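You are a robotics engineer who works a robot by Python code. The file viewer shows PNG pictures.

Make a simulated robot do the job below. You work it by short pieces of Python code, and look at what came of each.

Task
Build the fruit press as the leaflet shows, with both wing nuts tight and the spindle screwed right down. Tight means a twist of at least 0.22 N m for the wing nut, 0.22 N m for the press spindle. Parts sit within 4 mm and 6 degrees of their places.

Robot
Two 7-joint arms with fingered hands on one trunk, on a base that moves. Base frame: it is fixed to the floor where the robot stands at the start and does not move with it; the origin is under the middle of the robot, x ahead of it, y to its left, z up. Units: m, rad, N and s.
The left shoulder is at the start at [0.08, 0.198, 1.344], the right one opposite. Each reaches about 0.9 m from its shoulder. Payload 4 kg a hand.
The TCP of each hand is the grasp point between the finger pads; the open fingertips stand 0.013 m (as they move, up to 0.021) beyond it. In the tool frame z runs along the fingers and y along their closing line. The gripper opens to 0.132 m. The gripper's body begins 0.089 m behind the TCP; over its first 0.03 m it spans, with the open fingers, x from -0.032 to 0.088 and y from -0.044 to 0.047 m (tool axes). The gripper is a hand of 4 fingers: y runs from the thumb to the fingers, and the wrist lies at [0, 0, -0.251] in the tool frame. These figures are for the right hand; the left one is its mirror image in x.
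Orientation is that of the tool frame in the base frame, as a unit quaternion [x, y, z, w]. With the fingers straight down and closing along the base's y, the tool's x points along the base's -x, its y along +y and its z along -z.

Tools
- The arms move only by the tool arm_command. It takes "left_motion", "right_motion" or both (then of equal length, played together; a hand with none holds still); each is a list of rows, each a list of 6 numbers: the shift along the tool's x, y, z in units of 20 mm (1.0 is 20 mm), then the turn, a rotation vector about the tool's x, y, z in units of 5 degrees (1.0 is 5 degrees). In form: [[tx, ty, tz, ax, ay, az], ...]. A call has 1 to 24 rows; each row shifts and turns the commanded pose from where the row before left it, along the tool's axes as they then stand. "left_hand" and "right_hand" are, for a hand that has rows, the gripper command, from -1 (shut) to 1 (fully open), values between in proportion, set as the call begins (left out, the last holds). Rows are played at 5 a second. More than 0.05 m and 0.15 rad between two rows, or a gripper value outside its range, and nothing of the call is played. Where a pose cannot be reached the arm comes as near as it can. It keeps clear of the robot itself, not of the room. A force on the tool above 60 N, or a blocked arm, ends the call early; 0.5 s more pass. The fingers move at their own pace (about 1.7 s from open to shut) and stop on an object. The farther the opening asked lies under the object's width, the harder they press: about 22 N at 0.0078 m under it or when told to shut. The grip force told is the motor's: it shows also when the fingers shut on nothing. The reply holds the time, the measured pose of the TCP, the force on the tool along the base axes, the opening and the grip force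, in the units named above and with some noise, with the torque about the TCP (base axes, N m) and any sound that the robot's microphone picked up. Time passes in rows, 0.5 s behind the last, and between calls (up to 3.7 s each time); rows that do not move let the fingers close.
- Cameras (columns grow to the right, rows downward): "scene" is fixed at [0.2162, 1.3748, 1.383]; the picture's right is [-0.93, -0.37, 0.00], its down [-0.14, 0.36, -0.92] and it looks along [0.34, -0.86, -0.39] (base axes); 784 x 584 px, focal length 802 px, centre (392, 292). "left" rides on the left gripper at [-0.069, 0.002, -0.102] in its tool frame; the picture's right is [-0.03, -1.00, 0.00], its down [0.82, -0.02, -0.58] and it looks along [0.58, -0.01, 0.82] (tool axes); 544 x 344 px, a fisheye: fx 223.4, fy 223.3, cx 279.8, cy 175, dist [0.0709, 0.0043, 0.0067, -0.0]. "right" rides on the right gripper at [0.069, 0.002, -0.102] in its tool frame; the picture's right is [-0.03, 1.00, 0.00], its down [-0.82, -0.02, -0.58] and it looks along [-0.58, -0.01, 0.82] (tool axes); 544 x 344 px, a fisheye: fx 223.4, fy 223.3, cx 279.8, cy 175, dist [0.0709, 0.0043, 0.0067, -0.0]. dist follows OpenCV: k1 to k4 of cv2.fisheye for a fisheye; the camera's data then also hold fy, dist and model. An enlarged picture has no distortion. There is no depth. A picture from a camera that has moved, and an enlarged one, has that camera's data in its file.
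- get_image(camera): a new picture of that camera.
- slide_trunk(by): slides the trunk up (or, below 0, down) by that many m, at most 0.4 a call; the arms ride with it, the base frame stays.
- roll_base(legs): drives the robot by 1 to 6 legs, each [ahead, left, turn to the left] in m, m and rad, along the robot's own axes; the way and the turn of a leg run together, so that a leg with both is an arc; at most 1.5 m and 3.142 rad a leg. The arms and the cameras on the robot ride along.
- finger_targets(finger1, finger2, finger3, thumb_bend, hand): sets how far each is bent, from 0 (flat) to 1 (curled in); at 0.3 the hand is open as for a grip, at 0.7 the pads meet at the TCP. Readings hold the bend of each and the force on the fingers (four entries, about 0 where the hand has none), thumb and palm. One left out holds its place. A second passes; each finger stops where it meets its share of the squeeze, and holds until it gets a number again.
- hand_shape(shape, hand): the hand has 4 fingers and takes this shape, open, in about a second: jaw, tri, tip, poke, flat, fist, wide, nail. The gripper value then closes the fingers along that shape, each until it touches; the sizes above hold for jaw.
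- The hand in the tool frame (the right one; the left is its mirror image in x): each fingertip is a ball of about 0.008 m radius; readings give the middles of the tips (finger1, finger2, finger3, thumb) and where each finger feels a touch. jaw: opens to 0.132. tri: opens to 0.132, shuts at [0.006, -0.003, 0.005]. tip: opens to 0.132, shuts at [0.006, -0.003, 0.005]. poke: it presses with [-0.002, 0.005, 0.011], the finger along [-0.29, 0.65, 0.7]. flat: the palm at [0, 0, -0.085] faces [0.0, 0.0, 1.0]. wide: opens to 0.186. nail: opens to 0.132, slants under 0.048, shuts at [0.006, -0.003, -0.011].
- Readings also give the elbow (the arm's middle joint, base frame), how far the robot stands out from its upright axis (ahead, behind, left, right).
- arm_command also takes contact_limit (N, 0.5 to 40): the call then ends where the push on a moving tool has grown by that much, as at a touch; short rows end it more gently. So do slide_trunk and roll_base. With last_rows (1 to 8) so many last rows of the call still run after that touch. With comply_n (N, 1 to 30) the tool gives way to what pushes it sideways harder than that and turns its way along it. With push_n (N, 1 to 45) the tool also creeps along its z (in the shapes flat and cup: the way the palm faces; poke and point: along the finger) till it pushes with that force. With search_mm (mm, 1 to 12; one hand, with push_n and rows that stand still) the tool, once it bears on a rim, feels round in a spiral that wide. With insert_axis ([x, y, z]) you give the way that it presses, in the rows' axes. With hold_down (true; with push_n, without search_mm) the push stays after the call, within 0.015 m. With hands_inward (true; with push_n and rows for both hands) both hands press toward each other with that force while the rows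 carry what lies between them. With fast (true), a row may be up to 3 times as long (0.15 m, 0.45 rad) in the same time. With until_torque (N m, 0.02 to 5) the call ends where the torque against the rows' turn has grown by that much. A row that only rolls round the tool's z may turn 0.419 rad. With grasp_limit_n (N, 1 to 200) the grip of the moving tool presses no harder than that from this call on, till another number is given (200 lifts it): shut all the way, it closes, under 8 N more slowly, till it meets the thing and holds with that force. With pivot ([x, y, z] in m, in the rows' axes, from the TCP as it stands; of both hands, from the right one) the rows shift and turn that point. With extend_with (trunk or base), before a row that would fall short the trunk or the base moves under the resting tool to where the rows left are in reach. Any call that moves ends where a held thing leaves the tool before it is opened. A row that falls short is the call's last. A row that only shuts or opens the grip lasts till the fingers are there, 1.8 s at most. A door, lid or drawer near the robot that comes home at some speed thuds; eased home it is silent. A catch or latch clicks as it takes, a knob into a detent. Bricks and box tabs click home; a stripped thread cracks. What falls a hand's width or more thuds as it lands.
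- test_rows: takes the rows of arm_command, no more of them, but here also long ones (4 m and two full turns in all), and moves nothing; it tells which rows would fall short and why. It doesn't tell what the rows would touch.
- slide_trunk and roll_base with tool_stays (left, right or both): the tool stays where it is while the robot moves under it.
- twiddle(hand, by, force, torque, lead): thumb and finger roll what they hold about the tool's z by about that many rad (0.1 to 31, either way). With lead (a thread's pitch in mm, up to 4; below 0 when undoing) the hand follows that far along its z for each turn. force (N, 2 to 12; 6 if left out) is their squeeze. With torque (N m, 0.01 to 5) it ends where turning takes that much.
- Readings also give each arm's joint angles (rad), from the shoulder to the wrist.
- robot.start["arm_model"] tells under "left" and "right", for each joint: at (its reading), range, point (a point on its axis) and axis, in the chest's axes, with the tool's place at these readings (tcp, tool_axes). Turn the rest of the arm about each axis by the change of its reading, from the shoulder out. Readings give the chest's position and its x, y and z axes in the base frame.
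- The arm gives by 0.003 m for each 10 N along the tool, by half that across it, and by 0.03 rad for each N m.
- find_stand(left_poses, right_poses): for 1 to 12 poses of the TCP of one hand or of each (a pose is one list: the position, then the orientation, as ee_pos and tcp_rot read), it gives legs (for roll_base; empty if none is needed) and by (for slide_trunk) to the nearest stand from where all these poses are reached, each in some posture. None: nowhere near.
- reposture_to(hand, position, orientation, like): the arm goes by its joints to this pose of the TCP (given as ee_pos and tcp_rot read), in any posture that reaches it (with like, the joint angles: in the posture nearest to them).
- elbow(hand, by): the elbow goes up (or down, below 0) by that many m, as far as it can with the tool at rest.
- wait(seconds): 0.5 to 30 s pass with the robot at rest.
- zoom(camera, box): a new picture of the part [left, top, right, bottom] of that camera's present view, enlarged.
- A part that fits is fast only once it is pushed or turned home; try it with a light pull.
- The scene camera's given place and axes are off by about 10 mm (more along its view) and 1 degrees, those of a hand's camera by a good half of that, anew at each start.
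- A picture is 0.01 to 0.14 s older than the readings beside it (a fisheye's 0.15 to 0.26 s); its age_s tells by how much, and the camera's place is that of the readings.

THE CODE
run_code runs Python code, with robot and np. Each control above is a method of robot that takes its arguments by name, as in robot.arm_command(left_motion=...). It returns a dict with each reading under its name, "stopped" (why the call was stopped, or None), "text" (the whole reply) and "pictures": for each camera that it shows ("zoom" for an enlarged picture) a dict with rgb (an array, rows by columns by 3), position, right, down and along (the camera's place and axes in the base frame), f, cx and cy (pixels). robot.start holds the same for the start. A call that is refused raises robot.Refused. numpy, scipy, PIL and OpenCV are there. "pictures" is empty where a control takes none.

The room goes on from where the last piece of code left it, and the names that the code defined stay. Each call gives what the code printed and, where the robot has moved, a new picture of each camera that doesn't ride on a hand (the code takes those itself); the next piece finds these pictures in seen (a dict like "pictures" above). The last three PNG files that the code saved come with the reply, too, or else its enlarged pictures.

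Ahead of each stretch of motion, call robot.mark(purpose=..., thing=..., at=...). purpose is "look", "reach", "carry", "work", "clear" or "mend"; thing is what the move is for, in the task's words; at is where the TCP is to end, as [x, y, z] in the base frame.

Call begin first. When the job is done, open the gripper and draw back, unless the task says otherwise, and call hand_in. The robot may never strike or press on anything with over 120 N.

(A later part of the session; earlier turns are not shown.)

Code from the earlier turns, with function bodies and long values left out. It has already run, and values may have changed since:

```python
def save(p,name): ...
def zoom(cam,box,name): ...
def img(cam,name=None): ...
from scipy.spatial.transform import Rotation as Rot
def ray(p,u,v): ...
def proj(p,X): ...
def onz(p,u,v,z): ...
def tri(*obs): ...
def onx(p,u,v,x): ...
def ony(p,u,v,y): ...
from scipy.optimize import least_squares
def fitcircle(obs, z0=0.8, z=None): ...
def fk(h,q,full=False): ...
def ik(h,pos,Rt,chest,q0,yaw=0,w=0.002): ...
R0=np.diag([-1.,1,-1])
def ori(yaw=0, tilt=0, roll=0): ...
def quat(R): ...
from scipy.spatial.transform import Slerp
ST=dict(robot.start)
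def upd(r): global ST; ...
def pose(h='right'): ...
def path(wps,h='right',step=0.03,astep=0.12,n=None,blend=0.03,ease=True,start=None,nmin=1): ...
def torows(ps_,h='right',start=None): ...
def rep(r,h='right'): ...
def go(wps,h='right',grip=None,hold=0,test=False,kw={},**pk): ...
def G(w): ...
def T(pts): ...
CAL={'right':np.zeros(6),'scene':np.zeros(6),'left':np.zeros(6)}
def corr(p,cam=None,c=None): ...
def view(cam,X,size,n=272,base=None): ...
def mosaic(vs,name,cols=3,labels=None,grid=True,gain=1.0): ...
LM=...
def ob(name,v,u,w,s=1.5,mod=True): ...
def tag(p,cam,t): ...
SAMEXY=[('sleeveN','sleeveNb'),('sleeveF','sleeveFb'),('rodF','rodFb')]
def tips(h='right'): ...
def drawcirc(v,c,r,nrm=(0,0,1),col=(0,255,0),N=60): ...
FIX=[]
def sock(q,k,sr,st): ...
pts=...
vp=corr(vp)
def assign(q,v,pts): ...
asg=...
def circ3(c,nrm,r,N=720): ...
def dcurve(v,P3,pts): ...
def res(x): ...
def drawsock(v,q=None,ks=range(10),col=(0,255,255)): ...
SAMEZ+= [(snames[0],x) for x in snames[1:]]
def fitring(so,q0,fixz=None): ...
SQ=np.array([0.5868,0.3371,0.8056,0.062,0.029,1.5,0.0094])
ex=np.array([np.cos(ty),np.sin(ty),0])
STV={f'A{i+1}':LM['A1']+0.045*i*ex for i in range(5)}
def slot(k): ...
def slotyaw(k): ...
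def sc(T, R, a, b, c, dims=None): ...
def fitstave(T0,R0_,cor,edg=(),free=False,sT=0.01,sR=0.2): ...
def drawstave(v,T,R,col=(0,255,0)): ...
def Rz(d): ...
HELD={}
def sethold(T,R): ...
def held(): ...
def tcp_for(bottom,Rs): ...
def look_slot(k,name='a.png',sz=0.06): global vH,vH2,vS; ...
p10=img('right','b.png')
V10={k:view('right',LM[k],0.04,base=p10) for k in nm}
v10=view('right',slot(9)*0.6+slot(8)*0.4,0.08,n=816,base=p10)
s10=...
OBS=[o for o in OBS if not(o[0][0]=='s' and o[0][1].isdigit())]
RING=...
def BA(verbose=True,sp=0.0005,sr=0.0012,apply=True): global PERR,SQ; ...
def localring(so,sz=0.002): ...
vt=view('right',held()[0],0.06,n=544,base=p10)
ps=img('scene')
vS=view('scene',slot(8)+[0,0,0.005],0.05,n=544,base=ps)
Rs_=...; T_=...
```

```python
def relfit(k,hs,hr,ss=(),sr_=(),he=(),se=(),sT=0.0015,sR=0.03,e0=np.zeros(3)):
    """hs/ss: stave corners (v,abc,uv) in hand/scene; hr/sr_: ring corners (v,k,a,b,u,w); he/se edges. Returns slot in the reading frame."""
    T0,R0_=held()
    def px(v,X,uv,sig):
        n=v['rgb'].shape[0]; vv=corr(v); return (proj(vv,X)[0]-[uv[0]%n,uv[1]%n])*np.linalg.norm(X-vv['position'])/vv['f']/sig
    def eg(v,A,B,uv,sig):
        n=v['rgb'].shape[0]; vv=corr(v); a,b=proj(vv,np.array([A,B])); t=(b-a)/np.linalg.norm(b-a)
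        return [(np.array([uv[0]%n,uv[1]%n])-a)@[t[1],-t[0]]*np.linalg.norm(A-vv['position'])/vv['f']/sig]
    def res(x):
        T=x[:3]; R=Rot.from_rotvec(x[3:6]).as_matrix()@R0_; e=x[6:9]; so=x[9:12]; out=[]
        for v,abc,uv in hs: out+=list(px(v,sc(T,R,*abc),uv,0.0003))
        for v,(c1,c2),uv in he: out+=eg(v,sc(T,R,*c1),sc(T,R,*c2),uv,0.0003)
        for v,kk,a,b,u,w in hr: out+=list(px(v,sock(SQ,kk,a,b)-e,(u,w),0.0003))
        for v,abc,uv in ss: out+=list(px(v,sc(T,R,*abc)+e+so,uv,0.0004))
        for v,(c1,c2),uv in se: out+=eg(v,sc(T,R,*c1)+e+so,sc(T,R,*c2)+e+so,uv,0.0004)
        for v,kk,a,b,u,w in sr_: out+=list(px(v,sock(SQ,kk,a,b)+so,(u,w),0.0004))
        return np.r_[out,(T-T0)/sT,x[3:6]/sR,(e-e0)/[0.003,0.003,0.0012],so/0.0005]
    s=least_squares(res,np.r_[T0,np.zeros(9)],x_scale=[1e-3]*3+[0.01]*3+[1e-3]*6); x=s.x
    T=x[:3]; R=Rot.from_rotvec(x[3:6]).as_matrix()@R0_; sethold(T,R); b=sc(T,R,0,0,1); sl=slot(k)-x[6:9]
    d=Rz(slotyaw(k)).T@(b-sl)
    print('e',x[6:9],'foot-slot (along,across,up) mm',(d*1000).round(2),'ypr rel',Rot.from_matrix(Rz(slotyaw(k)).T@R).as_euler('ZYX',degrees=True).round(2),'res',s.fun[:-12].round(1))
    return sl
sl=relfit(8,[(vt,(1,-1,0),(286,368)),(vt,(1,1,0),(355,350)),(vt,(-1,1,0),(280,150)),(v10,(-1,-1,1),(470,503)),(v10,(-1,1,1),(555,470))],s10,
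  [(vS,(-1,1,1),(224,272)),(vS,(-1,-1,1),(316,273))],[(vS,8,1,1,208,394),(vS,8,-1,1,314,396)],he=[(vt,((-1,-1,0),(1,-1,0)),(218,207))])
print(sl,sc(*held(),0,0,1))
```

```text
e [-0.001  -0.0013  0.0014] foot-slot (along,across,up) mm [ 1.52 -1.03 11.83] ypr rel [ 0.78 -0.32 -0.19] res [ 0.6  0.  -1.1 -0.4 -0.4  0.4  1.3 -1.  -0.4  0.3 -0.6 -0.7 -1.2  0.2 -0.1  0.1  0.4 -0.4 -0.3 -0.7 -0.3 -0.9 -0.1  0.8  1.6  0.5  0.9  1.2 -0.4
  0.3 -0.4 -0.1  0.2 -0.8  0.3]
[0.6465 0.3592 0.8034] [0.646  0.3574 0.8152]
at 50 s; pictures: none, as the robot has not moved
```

```python
def foot(k,sl):
    T,R=held(); d=Rz(slotyaw(k)).T@(sc(T,R,0,0,1)-sl); print('foot-slot mm',(d*1000).round(2),'ypr',Rot.from_matrix(Rz(slotyaw(k)).T@R).as_euler('ZYX',degrees=True).round(2)); return d
def shift_foot(k,sl,dz,yawfix=False,**kw):
    T,R=held(); p,Rt=pose(); b=sc(T,R,0,0,1); Rn=Rt
    if yawfix: Rn=Rz(-Rot.from_matrix(Rz(slotyaw(k)).T@R).as_euler('ZYX',degrees=True)[0])@Rt
    return p+(sl+[0,0,dz]-b),Rn
r=go([shift_foot(8,sl,0.003,True)],step=0.004); d=foot(8,sl)
```

```text
t=51.6 stop=None pos=[0.6431 0.3577 0.9139] ypr=[-89.03   1.22  -0.07] F=[0.3, 0.3, 0.2] T=[-0.04, -0.01, -0.02] w=0.0008 ff=10.1 q=[-0.66  0.75  0.02  1.07  2.32  2.3   2.96] chest=[0.1233, 0.2028, 1.3399]
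   >> right joints allow a turn about the tool's z of: [0.0, -6.109]
foot-slot mm [ 0.43 -0.65  3.33] ypr [-0.03 -0.32 -0.2 ]
at 52 s; pictures: scene
```

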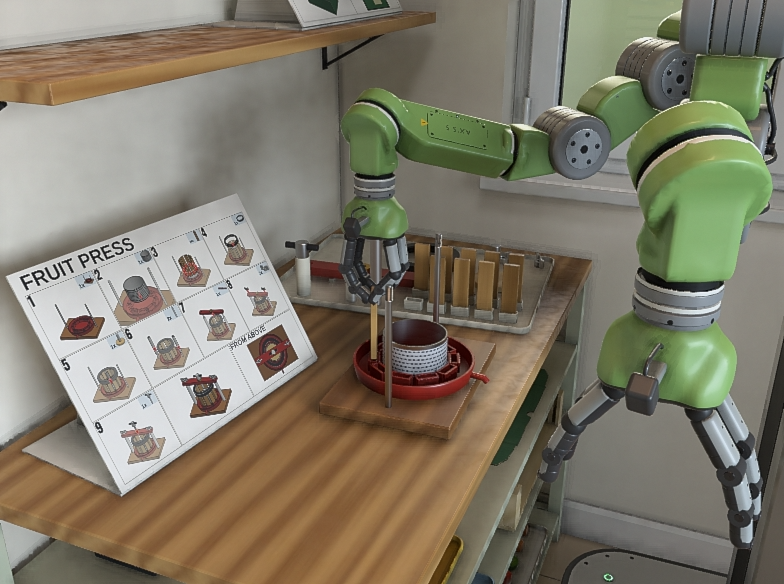

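```python
def insert(k,sl,depth=0.021,lim=2.0):
    p1_,Rn=shift_foot(k,sl,0.0015); p0,_=pose()
    n=int(np.ceil((depth+0.0015)/0.004))
    ps_=[(p1_,Rn)]+[(p1_-[0,0,(depth+0.0015)*(i+1)/n],Rn) for i in range(n)]
    r=upd(robot.arm_command(right_motion=torows(ps_),contact_limit=lim)); rep(r); print(r['right_finger forces']); return foot(k,sl)
d=insert(8,sl)
look_slot(8)
```

```text
t=53.3 stop=None pos=[0.6445 0.3584 0.896 ] ypr=[-89.03   1.22  -0.07] F=[-0.2, -0.4, 0.1] T=[-0.04, -0.01, -0.01] w=0.0008 ff=10.1 q=[-0.66  0.76 -0.01  1.04  2.38  2.21  3.01] chest=[0.1233, 0.2028, 1.3399]
   >> right hand out of reach, approached as far as the arm can: row 7 (row 7: joint 7 at its end (1 is at the shoulder); short by 0.005 m and 0.0 rad) | right joints allow a turn about the tool's z of: [0.0, -5.934]
[0.0, 0.0, 0.0, 0.0, 0.0, 0.0]
foot-slot mm [  0.23   0.91 -14.57] ypr [-0.03 -0.32 -0.2 ]
bottom [0.6474 0.3593 0.7888] slot [0.6454 0.3579 0.8048]
at 53 s; pictures: scene, a.png
```

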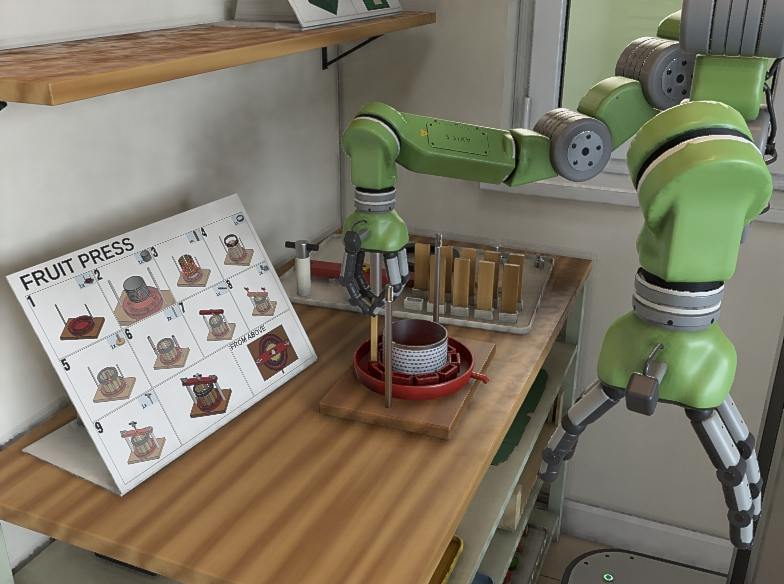

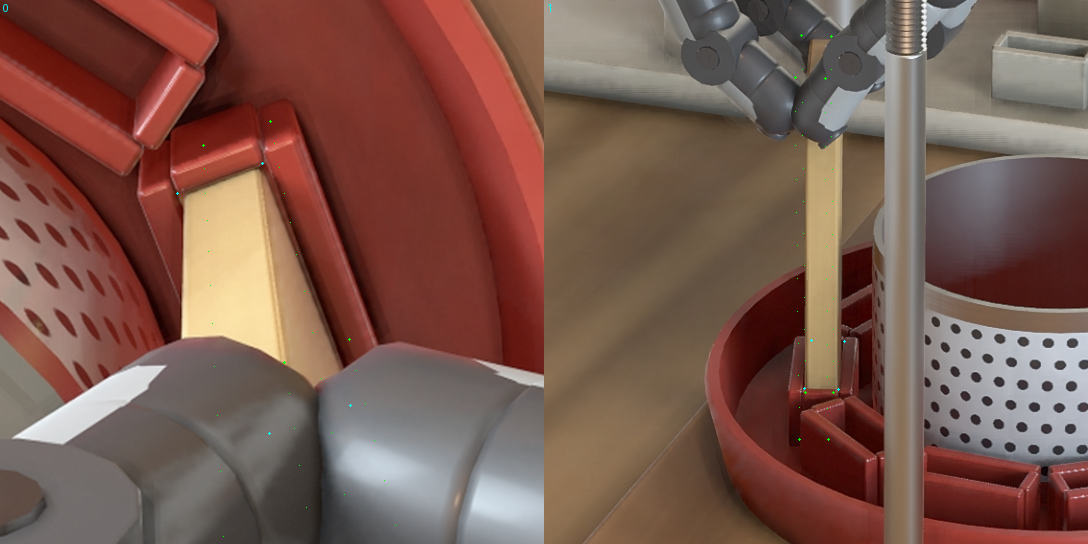

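```python
robot.mark(purpose='clear',thing='stave',at=[0.645,0.358,0.95])
r=upd(robot.finger_targets(finger1=0.56,thumb_bend=0.56,finger2=0.63,finger3=0.63,hand='right')); rep(r); print(r['right_fingertips'],r['right_bend'])
ps=img('scene')
vh=view('scene',pose()[0]+[0,0,-0.01],0.24,n=816,base=ps)
mosaic([drawstave(vh,slot(8)+[0,0,0.093],Rz(slotyaw(8)))],'a.png',cols=1,gain=1.3,grid=False)
```

```text
t=54.6 stop=None pos=[0.6445 0.3584 0.8962] ypr=[-89.03   1.22  -0.07] F=[0.0, 0.0, -0.4] T=[0.01, -0.03, 0.01] w=0.0287 ff=0.1 q=[-0.66  0.76 -0.01  1.04  2.38  2.21  3.01] chest=[0.1233, 0.2028, 1.3399]
[[0.0177, 0.0157, 0.0042], [-0.0173, 0.0185, 0.0054], [-0.0183, -0.0157, 0.0053], [0.0179, -0.0268, 0.0056]] [0.65, 0.64, 0.65, 0.59]
at 55 s; pictures: scene, a.png
```

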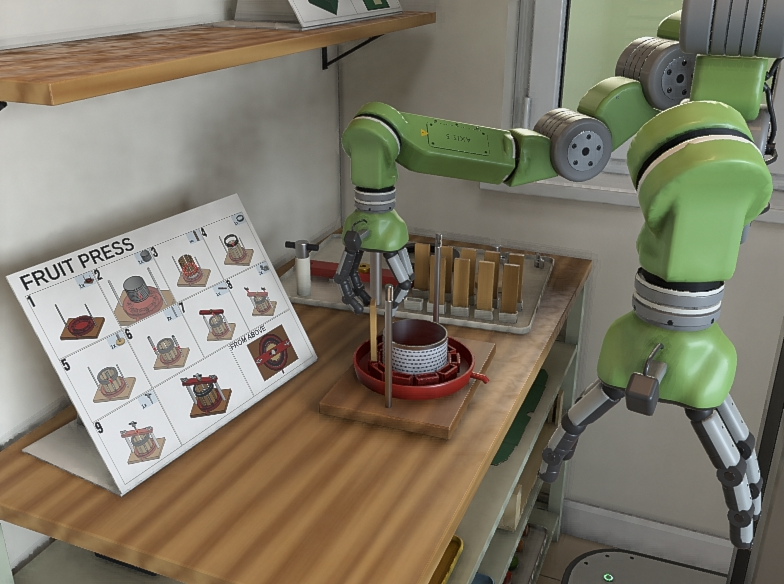

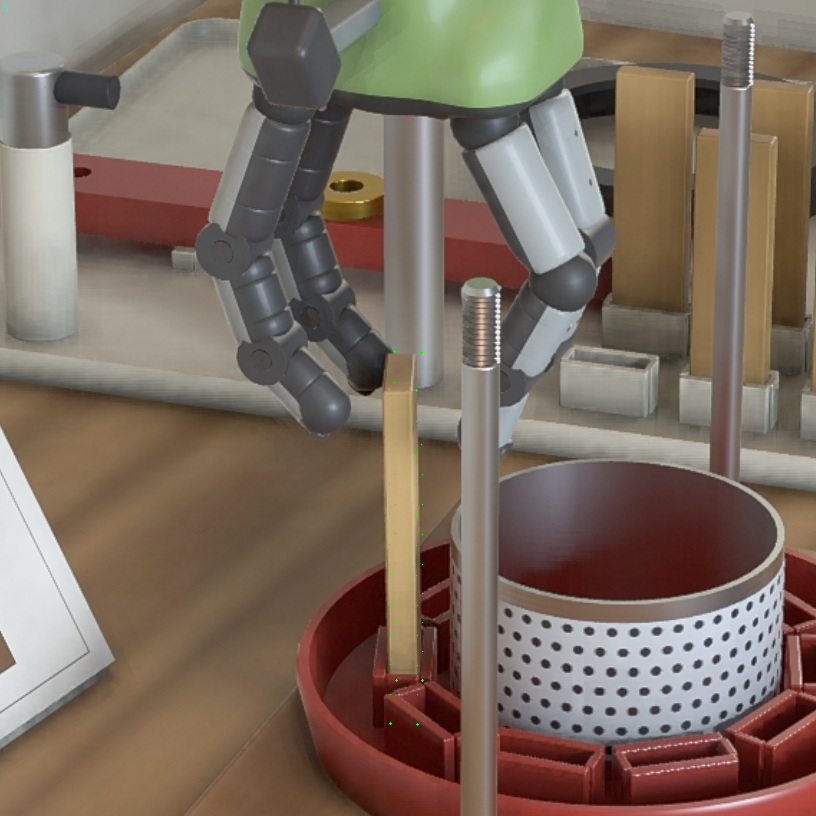

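```python
PLACED=[8]; INTRAY={k:v for k,v in STV.items() if k!='A5'}
def handpts(yt=None):
    yt=yt or [abs(t[1]) for t in ST['right_fingertips']]; P=[]
    for (x,s),y in zip(((0.018,1),(-0.018,1),(-0.018,-1),(0.018,-1)),yt):
        yk=np.interp(y,[0.006,0.029,0.074,0.1],[0.038,0.052,0.064,0.07]); yd=np.interp(y,[0.006,0.029,0.074,0.1],[0.022,0.042,0.073,0.092])
        J=np.array([[x,s*0.034,-0.085,0.0115],[x,s*yk,-0.04,0.0115],[x,s*yd,-0.012,0.0105],[x,s*y,0.005,0.008]])
        for i in range(3): P+=[J[i]+(J[i+1]-J[i])*t for t in np.linspace(0,1,5)]
    P+=[[x,y,z,0.012] for x in np.linspace(-0.024,0.024,4) for y in np.linspace(-0.035,0.035,5) for z in(-0.097,-0.13)]
    P+=[[0.072,0,-0.108,0.019],[0.05,0,-0.115,0.008],[-0.042,0,-0.118,0.014]]
    return np.array(P)
def dcyl(X,c,r,z0,z1):
    a=np.hypot(X[:,0]-c[0],X[:,1]-c[1])-r; b=np.maximum(X[:,2]-z1,z0-X[:,2])
    return np.where((a<0)&(b<0),np.maximum(a,b),np.hypot(np.maximum(a,0),np.maximum(b,0)))
def dbox(X,c,yaw,h):
    q=np.abs((X-c)@Rz(yaw))-h
    return np.linalg.norm(np.maximum(q,0),axis=1)+np.minimum(q.max(1),0)
EXTRA={}
def obstacles():
    O={'rodN':lambda X:dcyl(X,LM['rodN'],0.005,0.78,0.972),'rodF':lambda X:dcyl(X,LM['rodF'],0.005,0.78,0.972),'sieve':lambda X:dcyl(X,SQ,0.05,0.78,0.849),
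       'sleeveN':lambda X:dcyl(X,LM['sleeveN'],0.011,0.76,0.913),'sleeveF':lambda X:dcyl(X,LM['sleeveF'],0.011,0.76,0.913),'stem':lambda X:dcyl(X,LM['stem'],0.011,0.76,0.848),'table':lambda X:np.where(X[:,0]>0.39,X[:,2]-0.764,1)}
    for k in PLACED: O[f'st{k}']=lambda X,k=k:dbox(X,np.r_[slot(k)[:2],0.843],slotyaw(k),np.array([0.014,0.004,0.055]))
    for n,T in INTRAY.items(): O[n]=lambda X,T=T:dbox(X,T-[0,0,0.055],4,np.array([0.014,0.004,0.055]))
    O.update(EXTRA); return {k:v for k,v in O.items() if v is not None}
def clear(ps_,extra=None,yt=None,skip=(),thr=0.012):
    P=handpts(yt)
    if extra is not None: P=np.r_[P,extra]
    ps_=[pose()]+list(ps_); dense=[]
    for (a,A),(b,B) in zip(ps_[:-1],ps_[1:]):
        sl_=Slerp([0,1],Rot.from_matrix(np.array([A,B]))); dense+=[(a+(b-a)*t,sl_(t).as_matrix()) for t in (0.25,0.5,0.75,1)]
    X=np.concatenate([p+P[:,:3]@R.T for p,R in dense]); rad=np.tile(P[:,3],len(dense)); out={}
    for n,f in obstacles().items():
        if n in skip: continue
        d=f(X)-rad; i=d.argmin()
        if d[i]<thr: out[n]=(round(float(d[i])*1000,1),'row',int(i//len(P)//4+1),'held' if i%len(P)>=len(handpts(yt)) else 'hand')
    print(len(ps_)-1,'rows; close to:',out); return out
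def stavepts():
    return np.array([np.r_[sc(HELD['T'],HELD['R'],a*0.72,0,c),0.004] for a in(-1,0,1) for c in np.linspace(0.04,0.965,12)])
PP=np.array([-0.018,0,0.005])
def pickpose(n,tilt=0,roll=0,dx=0):
    Rt=ori(4,tilt,roll); return STV[n]+ex*dx+[0,0,-0.010]-Rt@PP,Rt
r=upd(robot.wait(seconds=0.5)); print(r['right_fingertips'],r['right_bend'])
tp_,Rt=pickpose('A4'); pg,Rg=pose()
wp=[(pg+[0,0,0.05],None),([0.645,0.27,1.005],ori(-55)),([0.63,0.16,1.0],ori(-10)),(tp_+[0,0,0.055],Rt),(tp_,Rt)]
clear(path(wp,step=0.032,astep=0.14)); go(wp,test=True,step=0.032,astep=0.14)
```

```text
[[0.0174, 0.0269, 0.0048], [-0.0179, 0.0205, 0.0048], [-0.0183, -0.0193, 0.005], [0.0171, -0.0301, 0.0044]] [0.58, 0.63, 0.63, 0.56]
19 rows; close to: {'st8': (4.5, 'row', 1, 'hand'), 'A4': (7.3, 'row', 19, 'hand'), 'B3': (0.2, 'row', 19, 'hand'), 'B4': (8.1, 'row', 19, 'hand')}
19 every row is in reach
right fingertips at the last pose, as now bent (base frame): [[0.599, 0.098, 0.864], [0.635, 0.093, 0.864], [0.638, 0.054, 0.864], [0.603, 0.04, 0.864]]
at 55 s; pictures: scene
```

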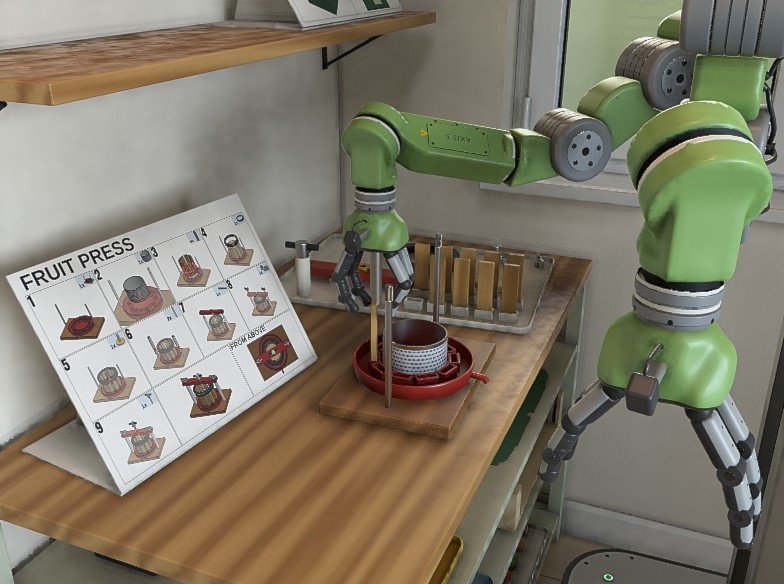

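```python
tp_=tp_+[0,0.0015,0.001]
robot.mark(purpose='reach',thing='stave',at=tp_.round(3).tolist())
wp=[(pg+[0,0,0.05],None),([0.645,0.27,1.005],ori(-55)),([0.63,0.16,1.0],ori(-10)),(tp_+[0,0,0.055],Rt),(tp_,Rt)]
r=go(wp,step=0.03,astep=0.14)
r=upd(robot.finger_targets(finger2=0.76,finger3=0.76,finger1=0.6,thumb_bend=0.6,hand='right')); rep(r); print(r['right_fingertips'],r['right_bend'],r['right_finger forces'],r.get('right_touch'))
ph=img('right'); ps=img('scene')
vh=view('scene',pose()[0]+[0,0,-0.02],0.16,n=544,base=ps); vr=view('right',STV['A4']+[0,0,-0.02],0.10,n=544,base=ph)
mosaic([drawstave(x,STV['A4'],Rz(4)) for x in(vh,vr)],'a.png',cols=2,gain=1.3,grid=False)
```

```text
t=59.6 stop=None pos=[0.6172 0.0749 0.8711] ypr=[4.01 0.11 0.  ] F=[0.2, 0.1, 0.7] T=[0.0, 0.01, -0.02] w=0.047 ff=0.1 q=[-0.16 -0.14  0.88  1.1   2.28  2.34  0.8 ] chest=[0.1225, 0.201, 1.3412]
   >> right joints allow a turn about the tool's z of: [2.269, -4.014]
t=60.5 stop=None pos=[0.6176 0.0752 0.8712] ypr=[ 4.01  0.12 -0.11] F=[-0.7, -0.4, -0.2] T=[0.02, -0.02, -0.02] w=0.0341 ff=2.8 q=[-0.16 -0.13  0.88  1.1   2.28  2.34  0.8 ] chest=[0.1227, 0.201, 1.3412]
[[0.018, 0.0243, 0.0049], [-0.0185, 0.0106, 0.003], [-0.0183, -0.0108, 0.0033], [0.0182, -0.0235, 0.0056]] [0.6, 0.69, 0.7, 0.6] [0.1, 2.9, 2.9, 0.1, 0.0, 0.0] [None, [-0.0181, 0.0056, 0.0029], [-0.0173, -0.0041, 0.0029], None]
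at 61 s; pictures: scene, a.png
```

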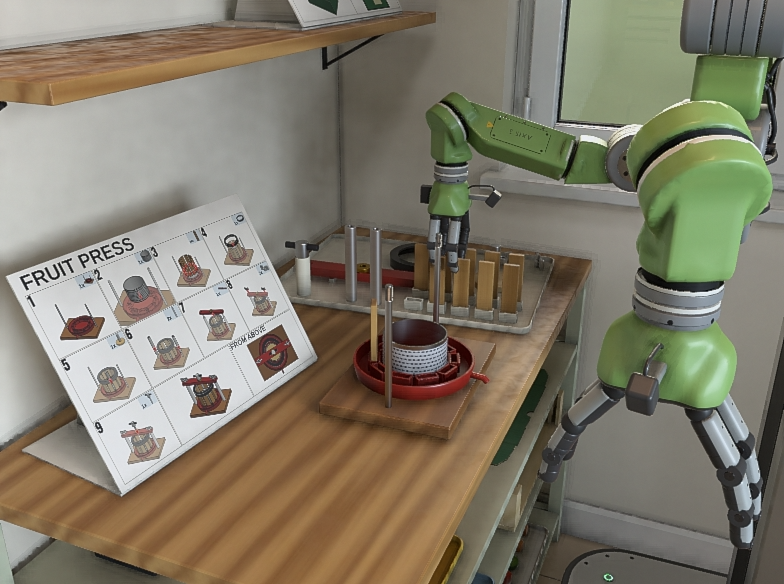

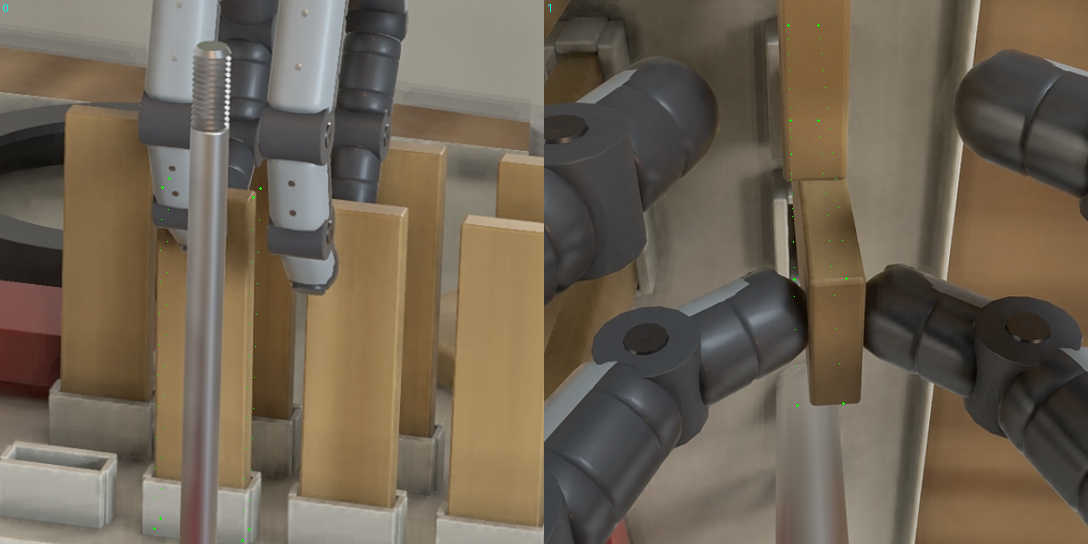

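```python
def carry_wp(k,via,hz=0.010,lift=0.035,lean=0):
    pg,Rg=pose(); Rs=Rz(slotyaw(k))@Rot.from_euler('x',lean,degrees=True).as_matrix()
    tp_,Rt=tcp_for(slot(k)+[0,0,hz],Rs)
    return [(pg+[0,0,lift],None)]+via+[(tp_+[0,0,0.075],Rt),(tp_,Rt)]
def assume(n,dy=0):
    p,Rt=pose(); tp=tips(); mid=(tp[1]+tp[2])/2; T=STV[n].copy(); ey=np.array([-ex[1],ex[0],0])
    d=(mid-T)@ey; T=T+ey*d*1.1; sethold(T,Rz(4)@Rot.from_euler('x',-d/0.095).as_matrix()); INTRAY.pop(n,None); print('lean mm',d*1000)
assume('A4')
k=9; wp=carry_wp(k,[([0.64,0.14,0.99],ori(-5)),([0.64,0.27,1.02],ori(-20))])
clear(path(wp,step=0.028),stavepts()); go(wp,test=True,step=0.028)
```

```text
lean mm 2.9306072087620985
19 rows; close to: {'sieve': (8.0, 'row', 18, 'held'), 'table': (3.5, 'row', 1, 'held'), 'st8': (-1.1, 'row', 15, 'held'), 'A3': (8.4, 'row', 1, 'hand'), 'B3': (10.5, 'row', 1, 'hand')}
19 every row is in reach
right fingertips at the last pose, as now bent (base frame): [[0.606, 0.429, 0.918], [0.628, 0.397, 0.919], [0.615, 0.379, 0.918], [0.578, 0.389, 0.916]]
at 61 s; pictures: scene
```

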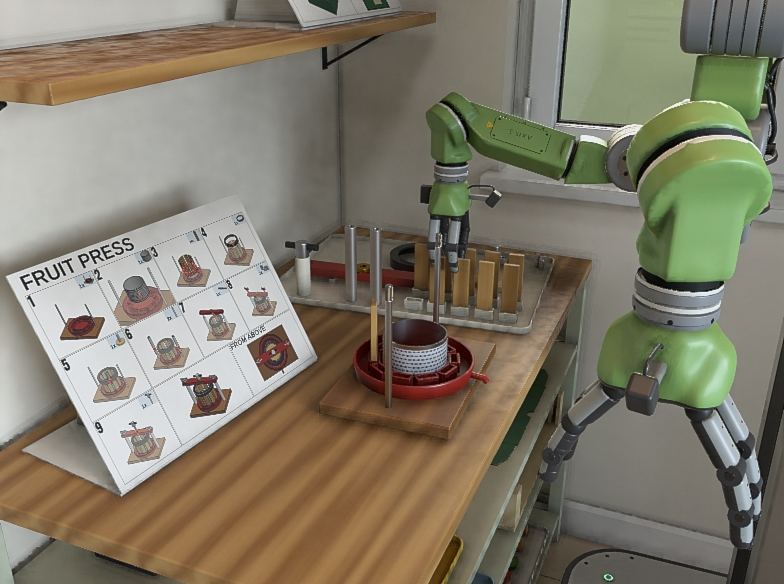

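```python
def carry_wp(k,via,hz=0.009,lift=0.06,lean=0,top=0.12):
    pg,Rg=pose(); Rs=Rz(slotyaw(k))@Rot.from_euler('x',lean,degrees=True).as_matrix()
    tp_,Rt=tcp_for(slot(k)+[0,0,hz],Rs)
    return [(pg+[0,0,lift],None)]+via+[(tp_+[0,0,top],Rt),(tp_,Rt)]
wp=carry_wp(k,[([0.64,0.19,1.02],ori(-10))])
c=clear(path(wp,step=0.028),stavepts(),skip=['table'])
def look_slot(k,name='a.png'):
    global vH,vS,vT
    ph=img('right'); ps=img('scene'); T,R=held(); b=sc(T,R,0,0,1)
    vH=view('right',(b+slot(k))/2+R@[-0.004,0,0],0.05,n=544,base=ph); vT=view('right',T,0.05,n=544,base=ph); vS=view('scene',slot(k)+[0,0,0.005],0.05,n=544,base=ps)
    mosaic([drawsock(drawstave(x,T,R),ks=[k,(k+1)%10,(k-1)%10]) for x in (vH,vS,vT)],name,cols=3,gain=1.3,grid=False)
    print('foot',b,'slot',slot(k))
assert min(v[0] for v in c.values())>3
robot.mark(purpose='carry',thing='stave',at=(wp[-1][0]-[0,0,0.026]).round(3).tolist())
r=go(wp,step=0.028); print(r['right_finger forces'])
r=upd(robot.wait(seconds=0.5)); rep(r)
look_slot(k)
```

```text
21 rows; close to: {'sieve': (8.0, 'row', 19, 'held'), 'st8': (10.5, 'row', 18, 'held'), 'A3': (8.4, 'row', 1, 'hand'), 'B3': (10.5, 'row', 1, 'hand')}
t=65.1 stop=None pos=[0.6074 0.3982 0.9196] ypr=[-34.44   0.18   1.74] F=[0.3, 1.6, 0.1] T=[0.0, 0.01, 0.0] w=0.034 ff=3.5 q=[-0.76  0.71  0.09  1.06  2.31  2.31  2.1 ] chest=[0.123, 0.2016, 1.3389]
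   >> right joints allow a turn about the tool's z of: [0.873, -5.236]
[0.0, 3.3, 3.3, 0.1, 0.0, 0.0]
t=65.6 stop=None pos=[0.607  0.3981 0.9203] ypr=[-34.44   0.18   1.74] F=[-0.4, 0.9, 0.2] T=[0.0, 0.03, 0.0] w=0.034 ff=3.2 q=[-0.76  0.7   0.09  1.07  2.31  2.31  2.1 ] chest=[0.123, 0.2016, 1.3389]
foot [0.6234 0.3872 0.8132] slot [0.6222 0.3884 0.8048]
at 66 s; pictures: scene, a.png
```

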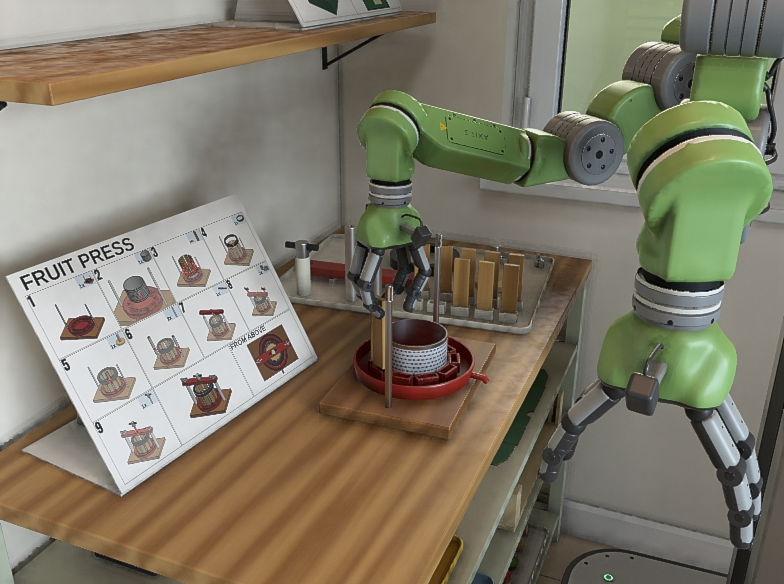

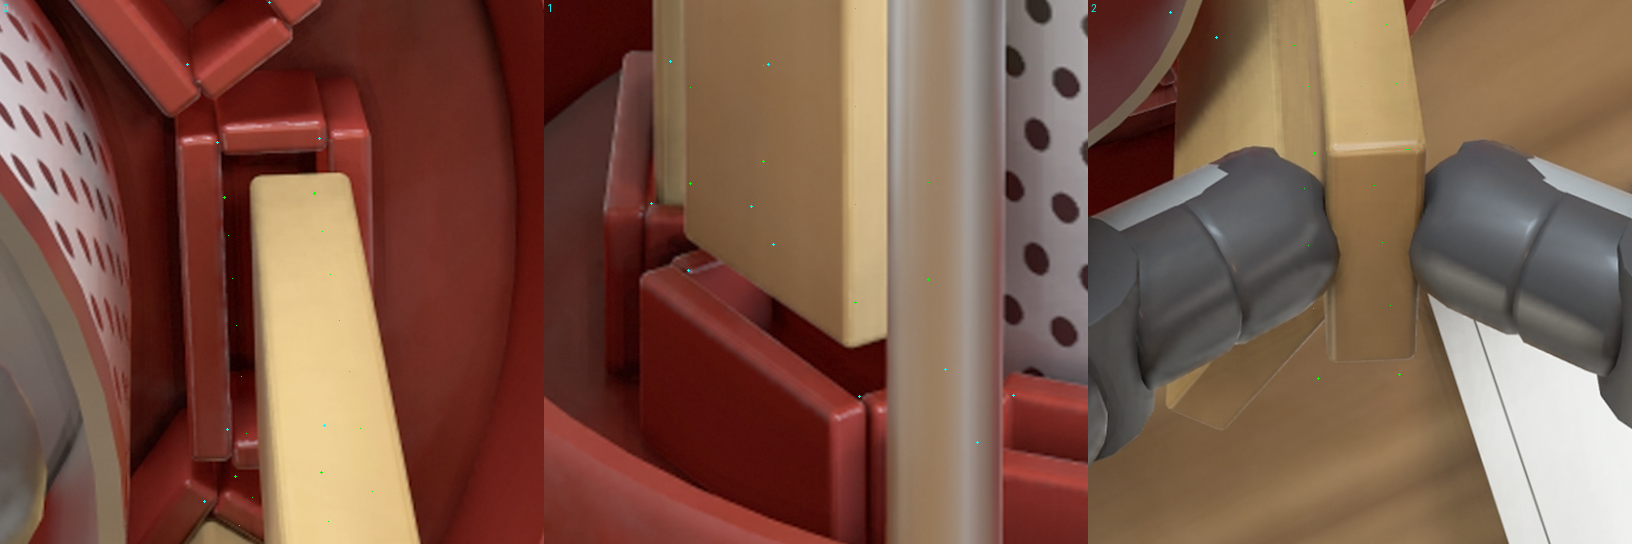

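```python
sl=relfit(9,[(vH,(-1,-1,1),(250,175)),(vH,(-1,1,1),(350,172)),(vT,(-1,-1,0),(1325,152)),(vT,(-1,1,0),(1425,150)),(vT,(1,-1,0),(1329,361)),(vT,(1,1,0),(1415,358))],
 [(vH,9,-1,1,221,153),(vH,9,1,1,328,151),(vH,9,-1,-1,232,441),(vH,0,-1,-1,191,77)],
 [(vS,(1,1,1),(684,236)),(vS,(-1,1,1),(846,348))],[(vS,9,1,-1,686,270),(vS,9,1,1,860,398)],sT=0.003)
print(HELD['T'],Rot.from_matrix(R0@HELD['R']).as_euler('ZYX',degrees=True))
```

```text
e [-0.0012  0.0002 -0.0003] foot-slot (along,across,up) mm [-0.46  2.1   4.97] ypr rel [0.24 1.57 0.77] res [ 1.5 -0.2 -1.9 -0.4  1.5 -0.7 -1.2 -1.   1.1  1.1 -1.4  1.   0.6  0.5 -1.1 -0.1  0.2 -0.2  0.6 -0.  -0.6 -0.  -0.  -0.   0.6  0.2 -0.1 -0.3]
[-0.0217  0.0017  0.0003] [-0.0074  1.3936 -0.9745]
at 66 s; pictures: none, as the robot has not moved
```

```python
r=go([shift_foot(9,sl,0.002)],step=0.004); d=foot(9,sl)
def look_h(k,name='a.png'):
    global vH,vS
    ph=img('right'); ps=img('scene'); T,R=held(); b=sc(T,R,0,0,1)
    vH=view('right',slot(k)+R@[-0.004,0,0],0.05,n=544,base=ph); vS=view('scene',slot(k)+[0,0,0.005],0.05,n=544,base=ps)
    mosaic([drawsock(drawstave(x,T,R),ks=[k,(k+1)%10,(k-1)%10]) for x in (vH,vS)],name,cols=2,gain=1.3,grid=False)
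look_h(9)
```

```text
t=66.2 stop=None pos=[0.6045 0.3962 0.9175] ypr=[-34.44   0.18   1.74] F=[0.2, 0.1, 0.2] T=[0.02, -0.01, -0.01] w=0.034 ff=2.5 q=[-0.76  0.69  0.09  1.08  2.31  2.31  2.09] chest=[0.123, 0.2015, 1.3389]
   >> right joints allow a turn about the tool's z of: [0.873, -5.236]
foot-slot mm [-1.43 -0.89  2.17] ypr [0.24 1.57 0.77]
at 66 s; pictures: scene, a.png
```

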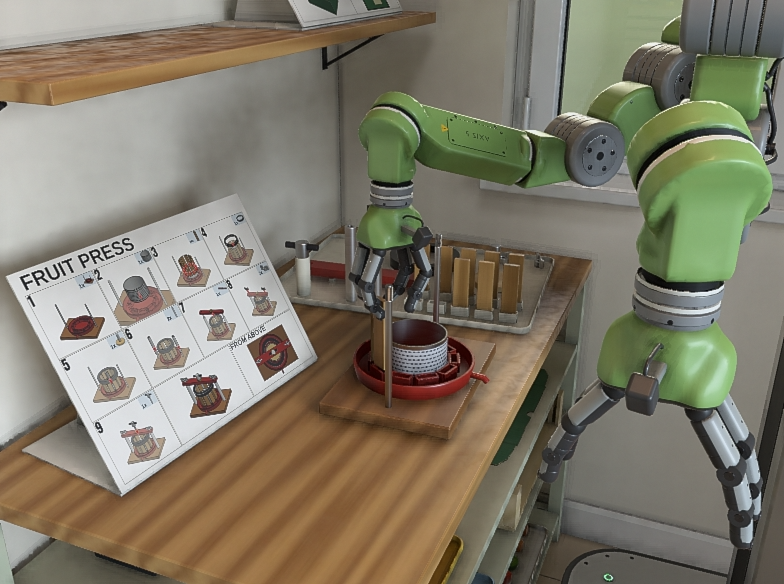

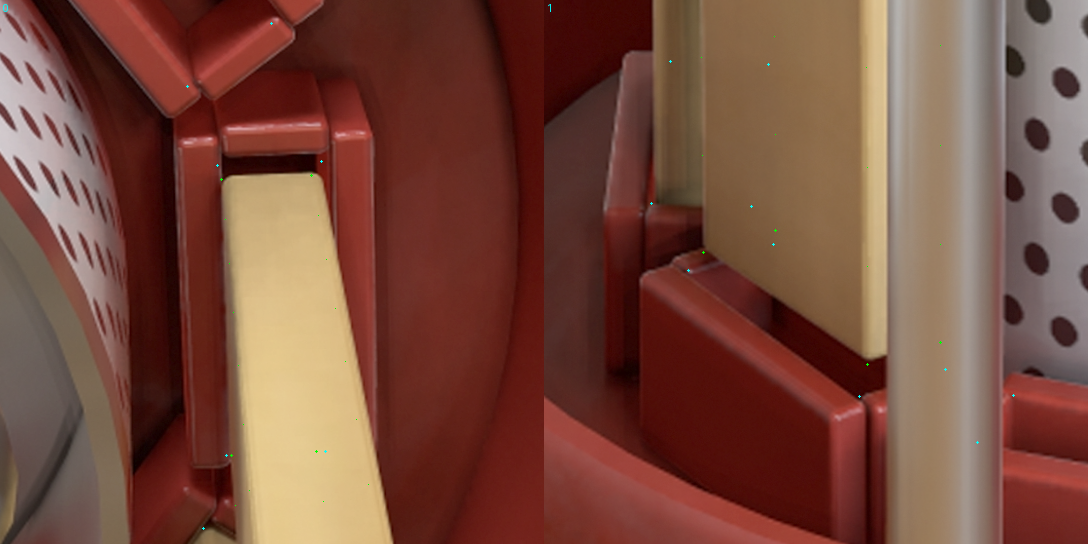

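```python
def down(dist,lim=2.0,first=None,step=0.004,axis=(0,0,-1),**kw):
    p0,Rn=pose(); ps_=[]; p1_=p0
    if first is not None: p1_=p0+np.array(first); ps_.append((p1_,Rn))
    n=int(np.ceil(dist/step)); ps_+=[(p1_+np.array(axis)*dist*(i+1)/n,Rn) for i in range(n)]
    r=upd(robot.arm_command(right_motion=torows(ps_),contact_limit=lim,**kw)); rep(r); print('went',pose()[0]-p0,r['right_finger forces']); return r
r=down(0.020,lim=1.5)
def look_after(k,name='a.png'):
    ph=img('right'); ps=img('scene'); T,R=slot(k)+[0,0,0.093],Rz(slotyaw(k))
    a=view('right',slot(k)+[0,0,0.035],0.11,n=544,base=ph); b=view('scene',slot(k)+[0,0,0.045],0.15,n=544,base=ps)
    mosaic([drawstave(x,T,R) for x in (a,b)],name,cols=2,gain=1.3,grid=False)
look_after(9)
```

```text
t=68.2 stop=stopped in row 5 (right hand): the force on the tool changed by as much as was asked; the commanded pose now lies on the row's line, as far along as the tool got pos=[0.6062 0.3964 0.899 ] ypr=[-34.44   0.07   1.78] F=[-0.7, 0.0, 1.5] T=[0.0, -0.07, -0.01] w=0.034 ff=4.1 q=[-0.76  0.7   0.05  1.06  2.37  2.22  2.15] chest=[0.1228, 0.2015, 1.3389]
   >> right joints allow a turn about the tool's z of: [0.698, -5.236] | stopped in row 5 (right hand): the force on the tool changed by as much as was asked; the commanded pose now lies on the row's line, as far along as the tool got
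went [ 0.0017  0.0002 -0.0185] [0.0, 3.6, 3.5, 0.1, 0.1, 0.0]
at 68 s; pictures: scene, a.png
```

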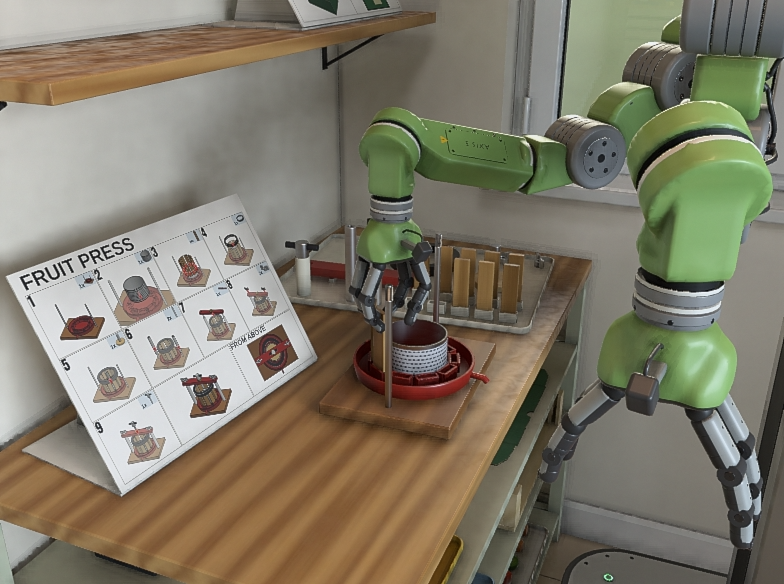

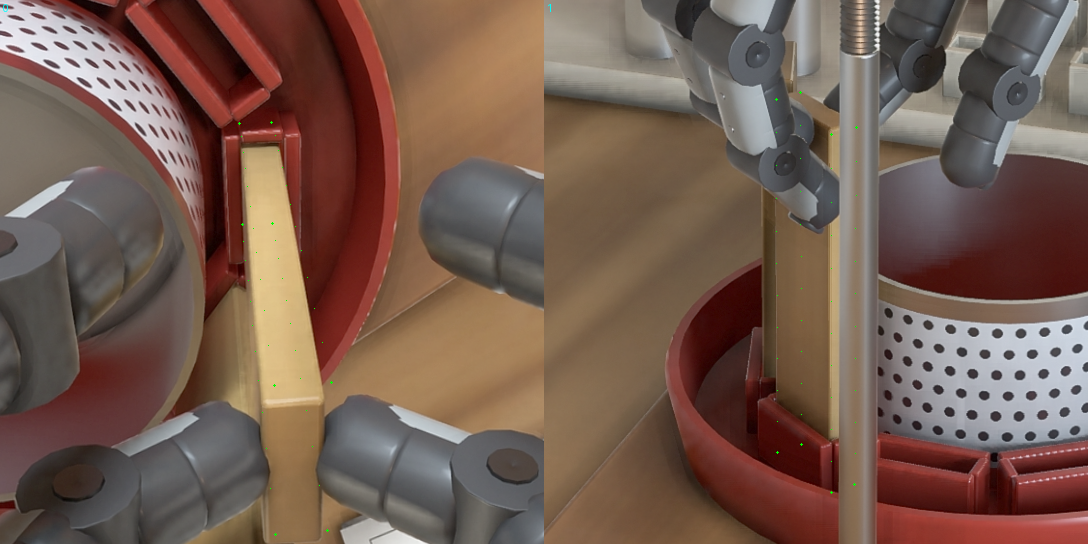

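```python
PP=np.array([-0.018,0,0.003])
def release():
    robot.mark(purpose='clear',thing='stave',at=(pose()[0]+[0,0,0.05]).round(3).tolist())
    r=upd(robot.finger_targets(finger2=0.63,finger3=0.63,hand='right')); print(r['right_bend'],r['right_finger forces'])
release(); PLACED.append(9)
tp_,Rt=pickpose('B5',tilt=25); pg,Rg=pose()
wp=[(pg+[0,0,0.05],None),([0.62,0.29,1.005],ori(-20,8)),([0.65,0.15,1.005],ori(0,18)),(tp_+[0,0,0.06],Rt),(tp_,Rt)]
clear(path(wp,step=0.03),yt=[0.024,0.02,0.02,0.024]); go(wp,test=True,step=0.03)
# the later placing, checked with the hand model
Rs=Rz(slotyaw(0)); Rt0=Rs@Rz(-4)@Rt
for hz in (0.05,0.009,-0.017):
    p_=slot(0)+[0,0,hz+0.1]-Rt0@PP
    for yt in ([0.024,0.0105,0.0105,0.024],[0.024,0.02,0.02,0.024]):
        P=handpts(yt); X=p_+P[:,:3]@Rt0.T
        print(hz,{n:round(1000*float((f(X)-P[:,3]).min()),1) for n,f in obstacles().items() if (f(X)-P[:,3]).min()<0.015})
```

```text
[0.6, 0.63, 0.64, 0.6] [0.1, 0.1, 0.0, 0.1, 0.0, 0.0]
20 rows; close to: {'st9': (6.6, 'row', 1, 'hand'), 'B4': (12.0, 'row', 19, 'hand'), 'B5': (8.0, 'row', 19, 'hand')}
20 every row is in reach
right fingertips at the last pose, as now bent (base frame): [[0.652, 0.043, 0.847], [0.685, 0.04, 0.862], [0.687, 0.002, 0.863], [0.655, -0.005, 0.847]]
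0.05 {'rodF': 9.2}
0.05 {'rodF': 2.6}
0.009 {'rodF': 5.1}
0.009 {'rodF': 1.4}
-0.017 {'rodF': 5.1, 'sieve': 13.7, 'st9': 14.2}
-0.017 {'rodF': 1.4, 'sieve': 13.7}
at 69 s; pictures: scene
```

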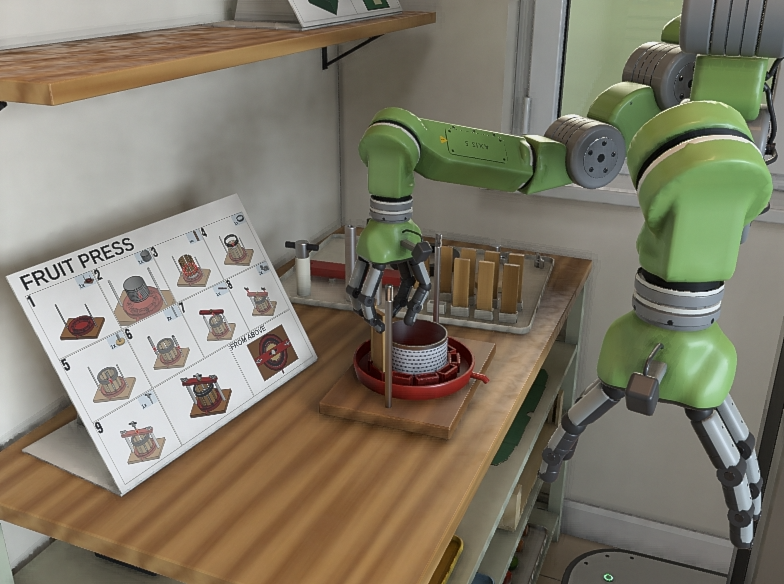

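```python
def pinch():
    r=upd(robot.finger_targets(finger2=0.78,finger3=0.78,hand='right')); print(np.round(r['right_fingertips'],4)[1:3],r['right_finger forces'])
tp_,Rt=pickpose('B5',tilt=30,dx=-0.002)
wp=[(pg+[0,0,0.05],None),([0.62,0.29,1.005],ori(-20,8)),([0.65,0.15,1.005],ori(0,20)),(tp_+[0,0,0.06],Rt),(tp_,Rt)]
clear(path(wp,step=0.03),yt=[0.024,0.02,0.02,0.024])
robot.mark(purpose='reach',thing='stave',at=tp_.round(3).tolist())
r=go(wp,step=0.03,kw=dict(grasp_limit_n=20)); print(tp_, r['right_fingertips'])
pinch()
def look_pick(n,name='a.png'):
    ph=img('right'); ps=img('scene')
    vh=view('scene',STV[n]+[0,0,-0.02],0.12,n=400,base=ps); vr=view('right',STV[n]+[0,0,-0.02],0.10,n=400,base=ph)
    mosaic([drawstave(x,STV[n],Rz(4)) for x in(vh,vr)],name,cols=2,gain=1.3,grid=False)
look_pick('B5')
assume('B5')
k=0; wp=carry_wp(k,[([0.66,0.17,1.02],ori(3,30)),([0.64,0.28,1.03],ori(2,30))])
clear(path(wp,step=0.028),stavepts(),skip=['table']); go(wp,test=True,step=0.028)
```

```text
20 rows; close to: {'st9': (6.6, 'row', 1, 'hand'), 'A3': (11.9, 'row', 20, 'hand'), 'B4': (12.0, 'row', 19, 'hand'), 'B5': (8.0, 'row', 19, 'hand')}
t=73.9 stop=None pos=[0.6632 0.0205 0.8568] ypr=[  3.78 -29.91   0.06] F=[0.7, 0.1, 0.1] T=[0.04, -0.04, 0.0] w=0.034 ff=0.0 q=[-0.02 -0.15  0.3   1.74  2.68  1.63  1.04] chest=[0.1222, 0.2007, 1.3413]
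   >> right joints allow a turn about the tool's z of: [1.92, -4.014]
[0.6674 0.0208 0.8576] [[0.018, 0.0243, 0.0049], [-0.0182, 0.0197, 0.0055], [-0.0174, -0.0207, 0.0053], [0.0182, -0.0235, 0.0056]]
[[-0.0176  0.0098  0.0027]
 [-0.018  -0.0101  0.0025]] [0.1, 6.1, 6.2, 0.0, 0.0, 0.0]
lean mm -0.10708623761595387
24 rows; close to: {'sieve': (8.0, 'row', 22, 'held'), 'st9': (10.5, 'row', 21, 'held'), 'A3': (9.8, 'row', 1, 'hand'), 'B4': (11.1, 'row', 2, 'hand')}
24 every row is in reach
right fingertips at the last pose, as now bent (base frame): [[0.551, 0.422, 0.894], [0.581, 0.408, 0.915], [0.582, 0.388, 0.915], [0.552, 0.373, 0.894]]
at 75 s; pictures: scene, a.png
```

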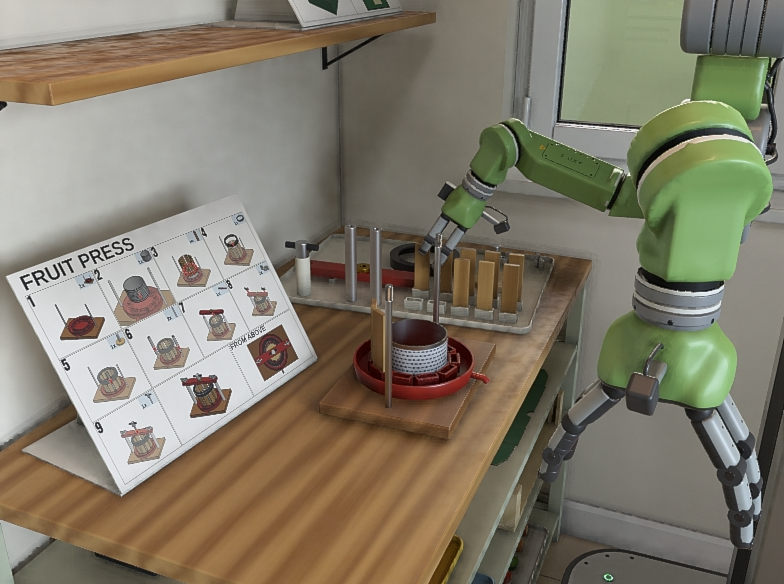

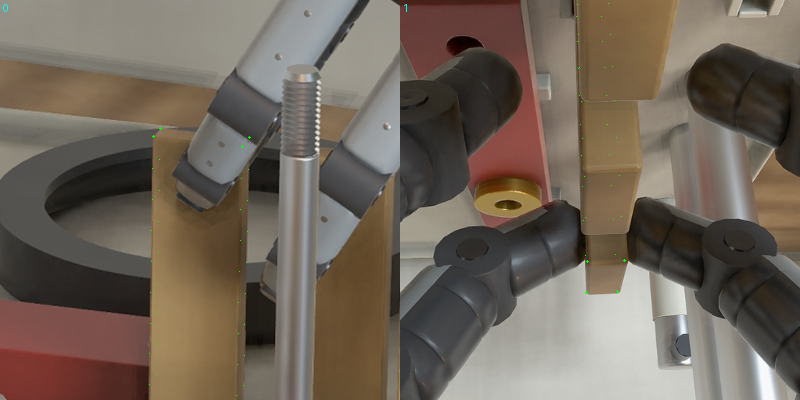

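```python
T,R=held(); sethold(T-ex*0.002,R)
wp=carry_wp(k,[([0.66,0.17,1.02],ori(3,30)),([0.63,0.29,1.03],ori(2,30))])
c=clear(path(wp,step=0.029),stavepts(),skip=['table']); assert min(v[0] for v in c.values())>3
robot.mark(purpose='carry',thing='stave',at=(wp[-1][0]-[0,0,0.026]).round(3).tolist())
r=go(wp,step=0.029); print(r['right_finger forces'])
look_slot(k)
```

```text
23 rows; close to: {'rodF': (10.7, 'row', 22, 'hand'), 'sieve': (8.0, 'row', 21, 'held'), 'st9': (10.5, 'row', 20, 'held'), 'A3': (9.9, 'row', 1, 'hand'), 'B4': (11.0, 'row', 2, 'hand')}
t=79.8 stop=None pos=[0.5664 0.3979 0.9086] ypr=[  1.01 -29.91   0.2 ] F=[0.0, -0.2, -0.2] T=[0.01, -0.03, 0.02] w=0.034 ff=6.1 q=[-1.02  0.26  0.27  1.4   2.06  1.99  1.83] chest=[0.1221, 0.2023, 1.3405]
   >> right joints allow a turn about the tool's z of: [1.222, -5.061]
[0.0, 6.1, 6.0, 0.0, 0.0, 0.0]
foot [0.5876 0.3985 0.8156] slot [0.5855 0.3993 0.8048]
at 80 s; pictures: scene, a.png
```

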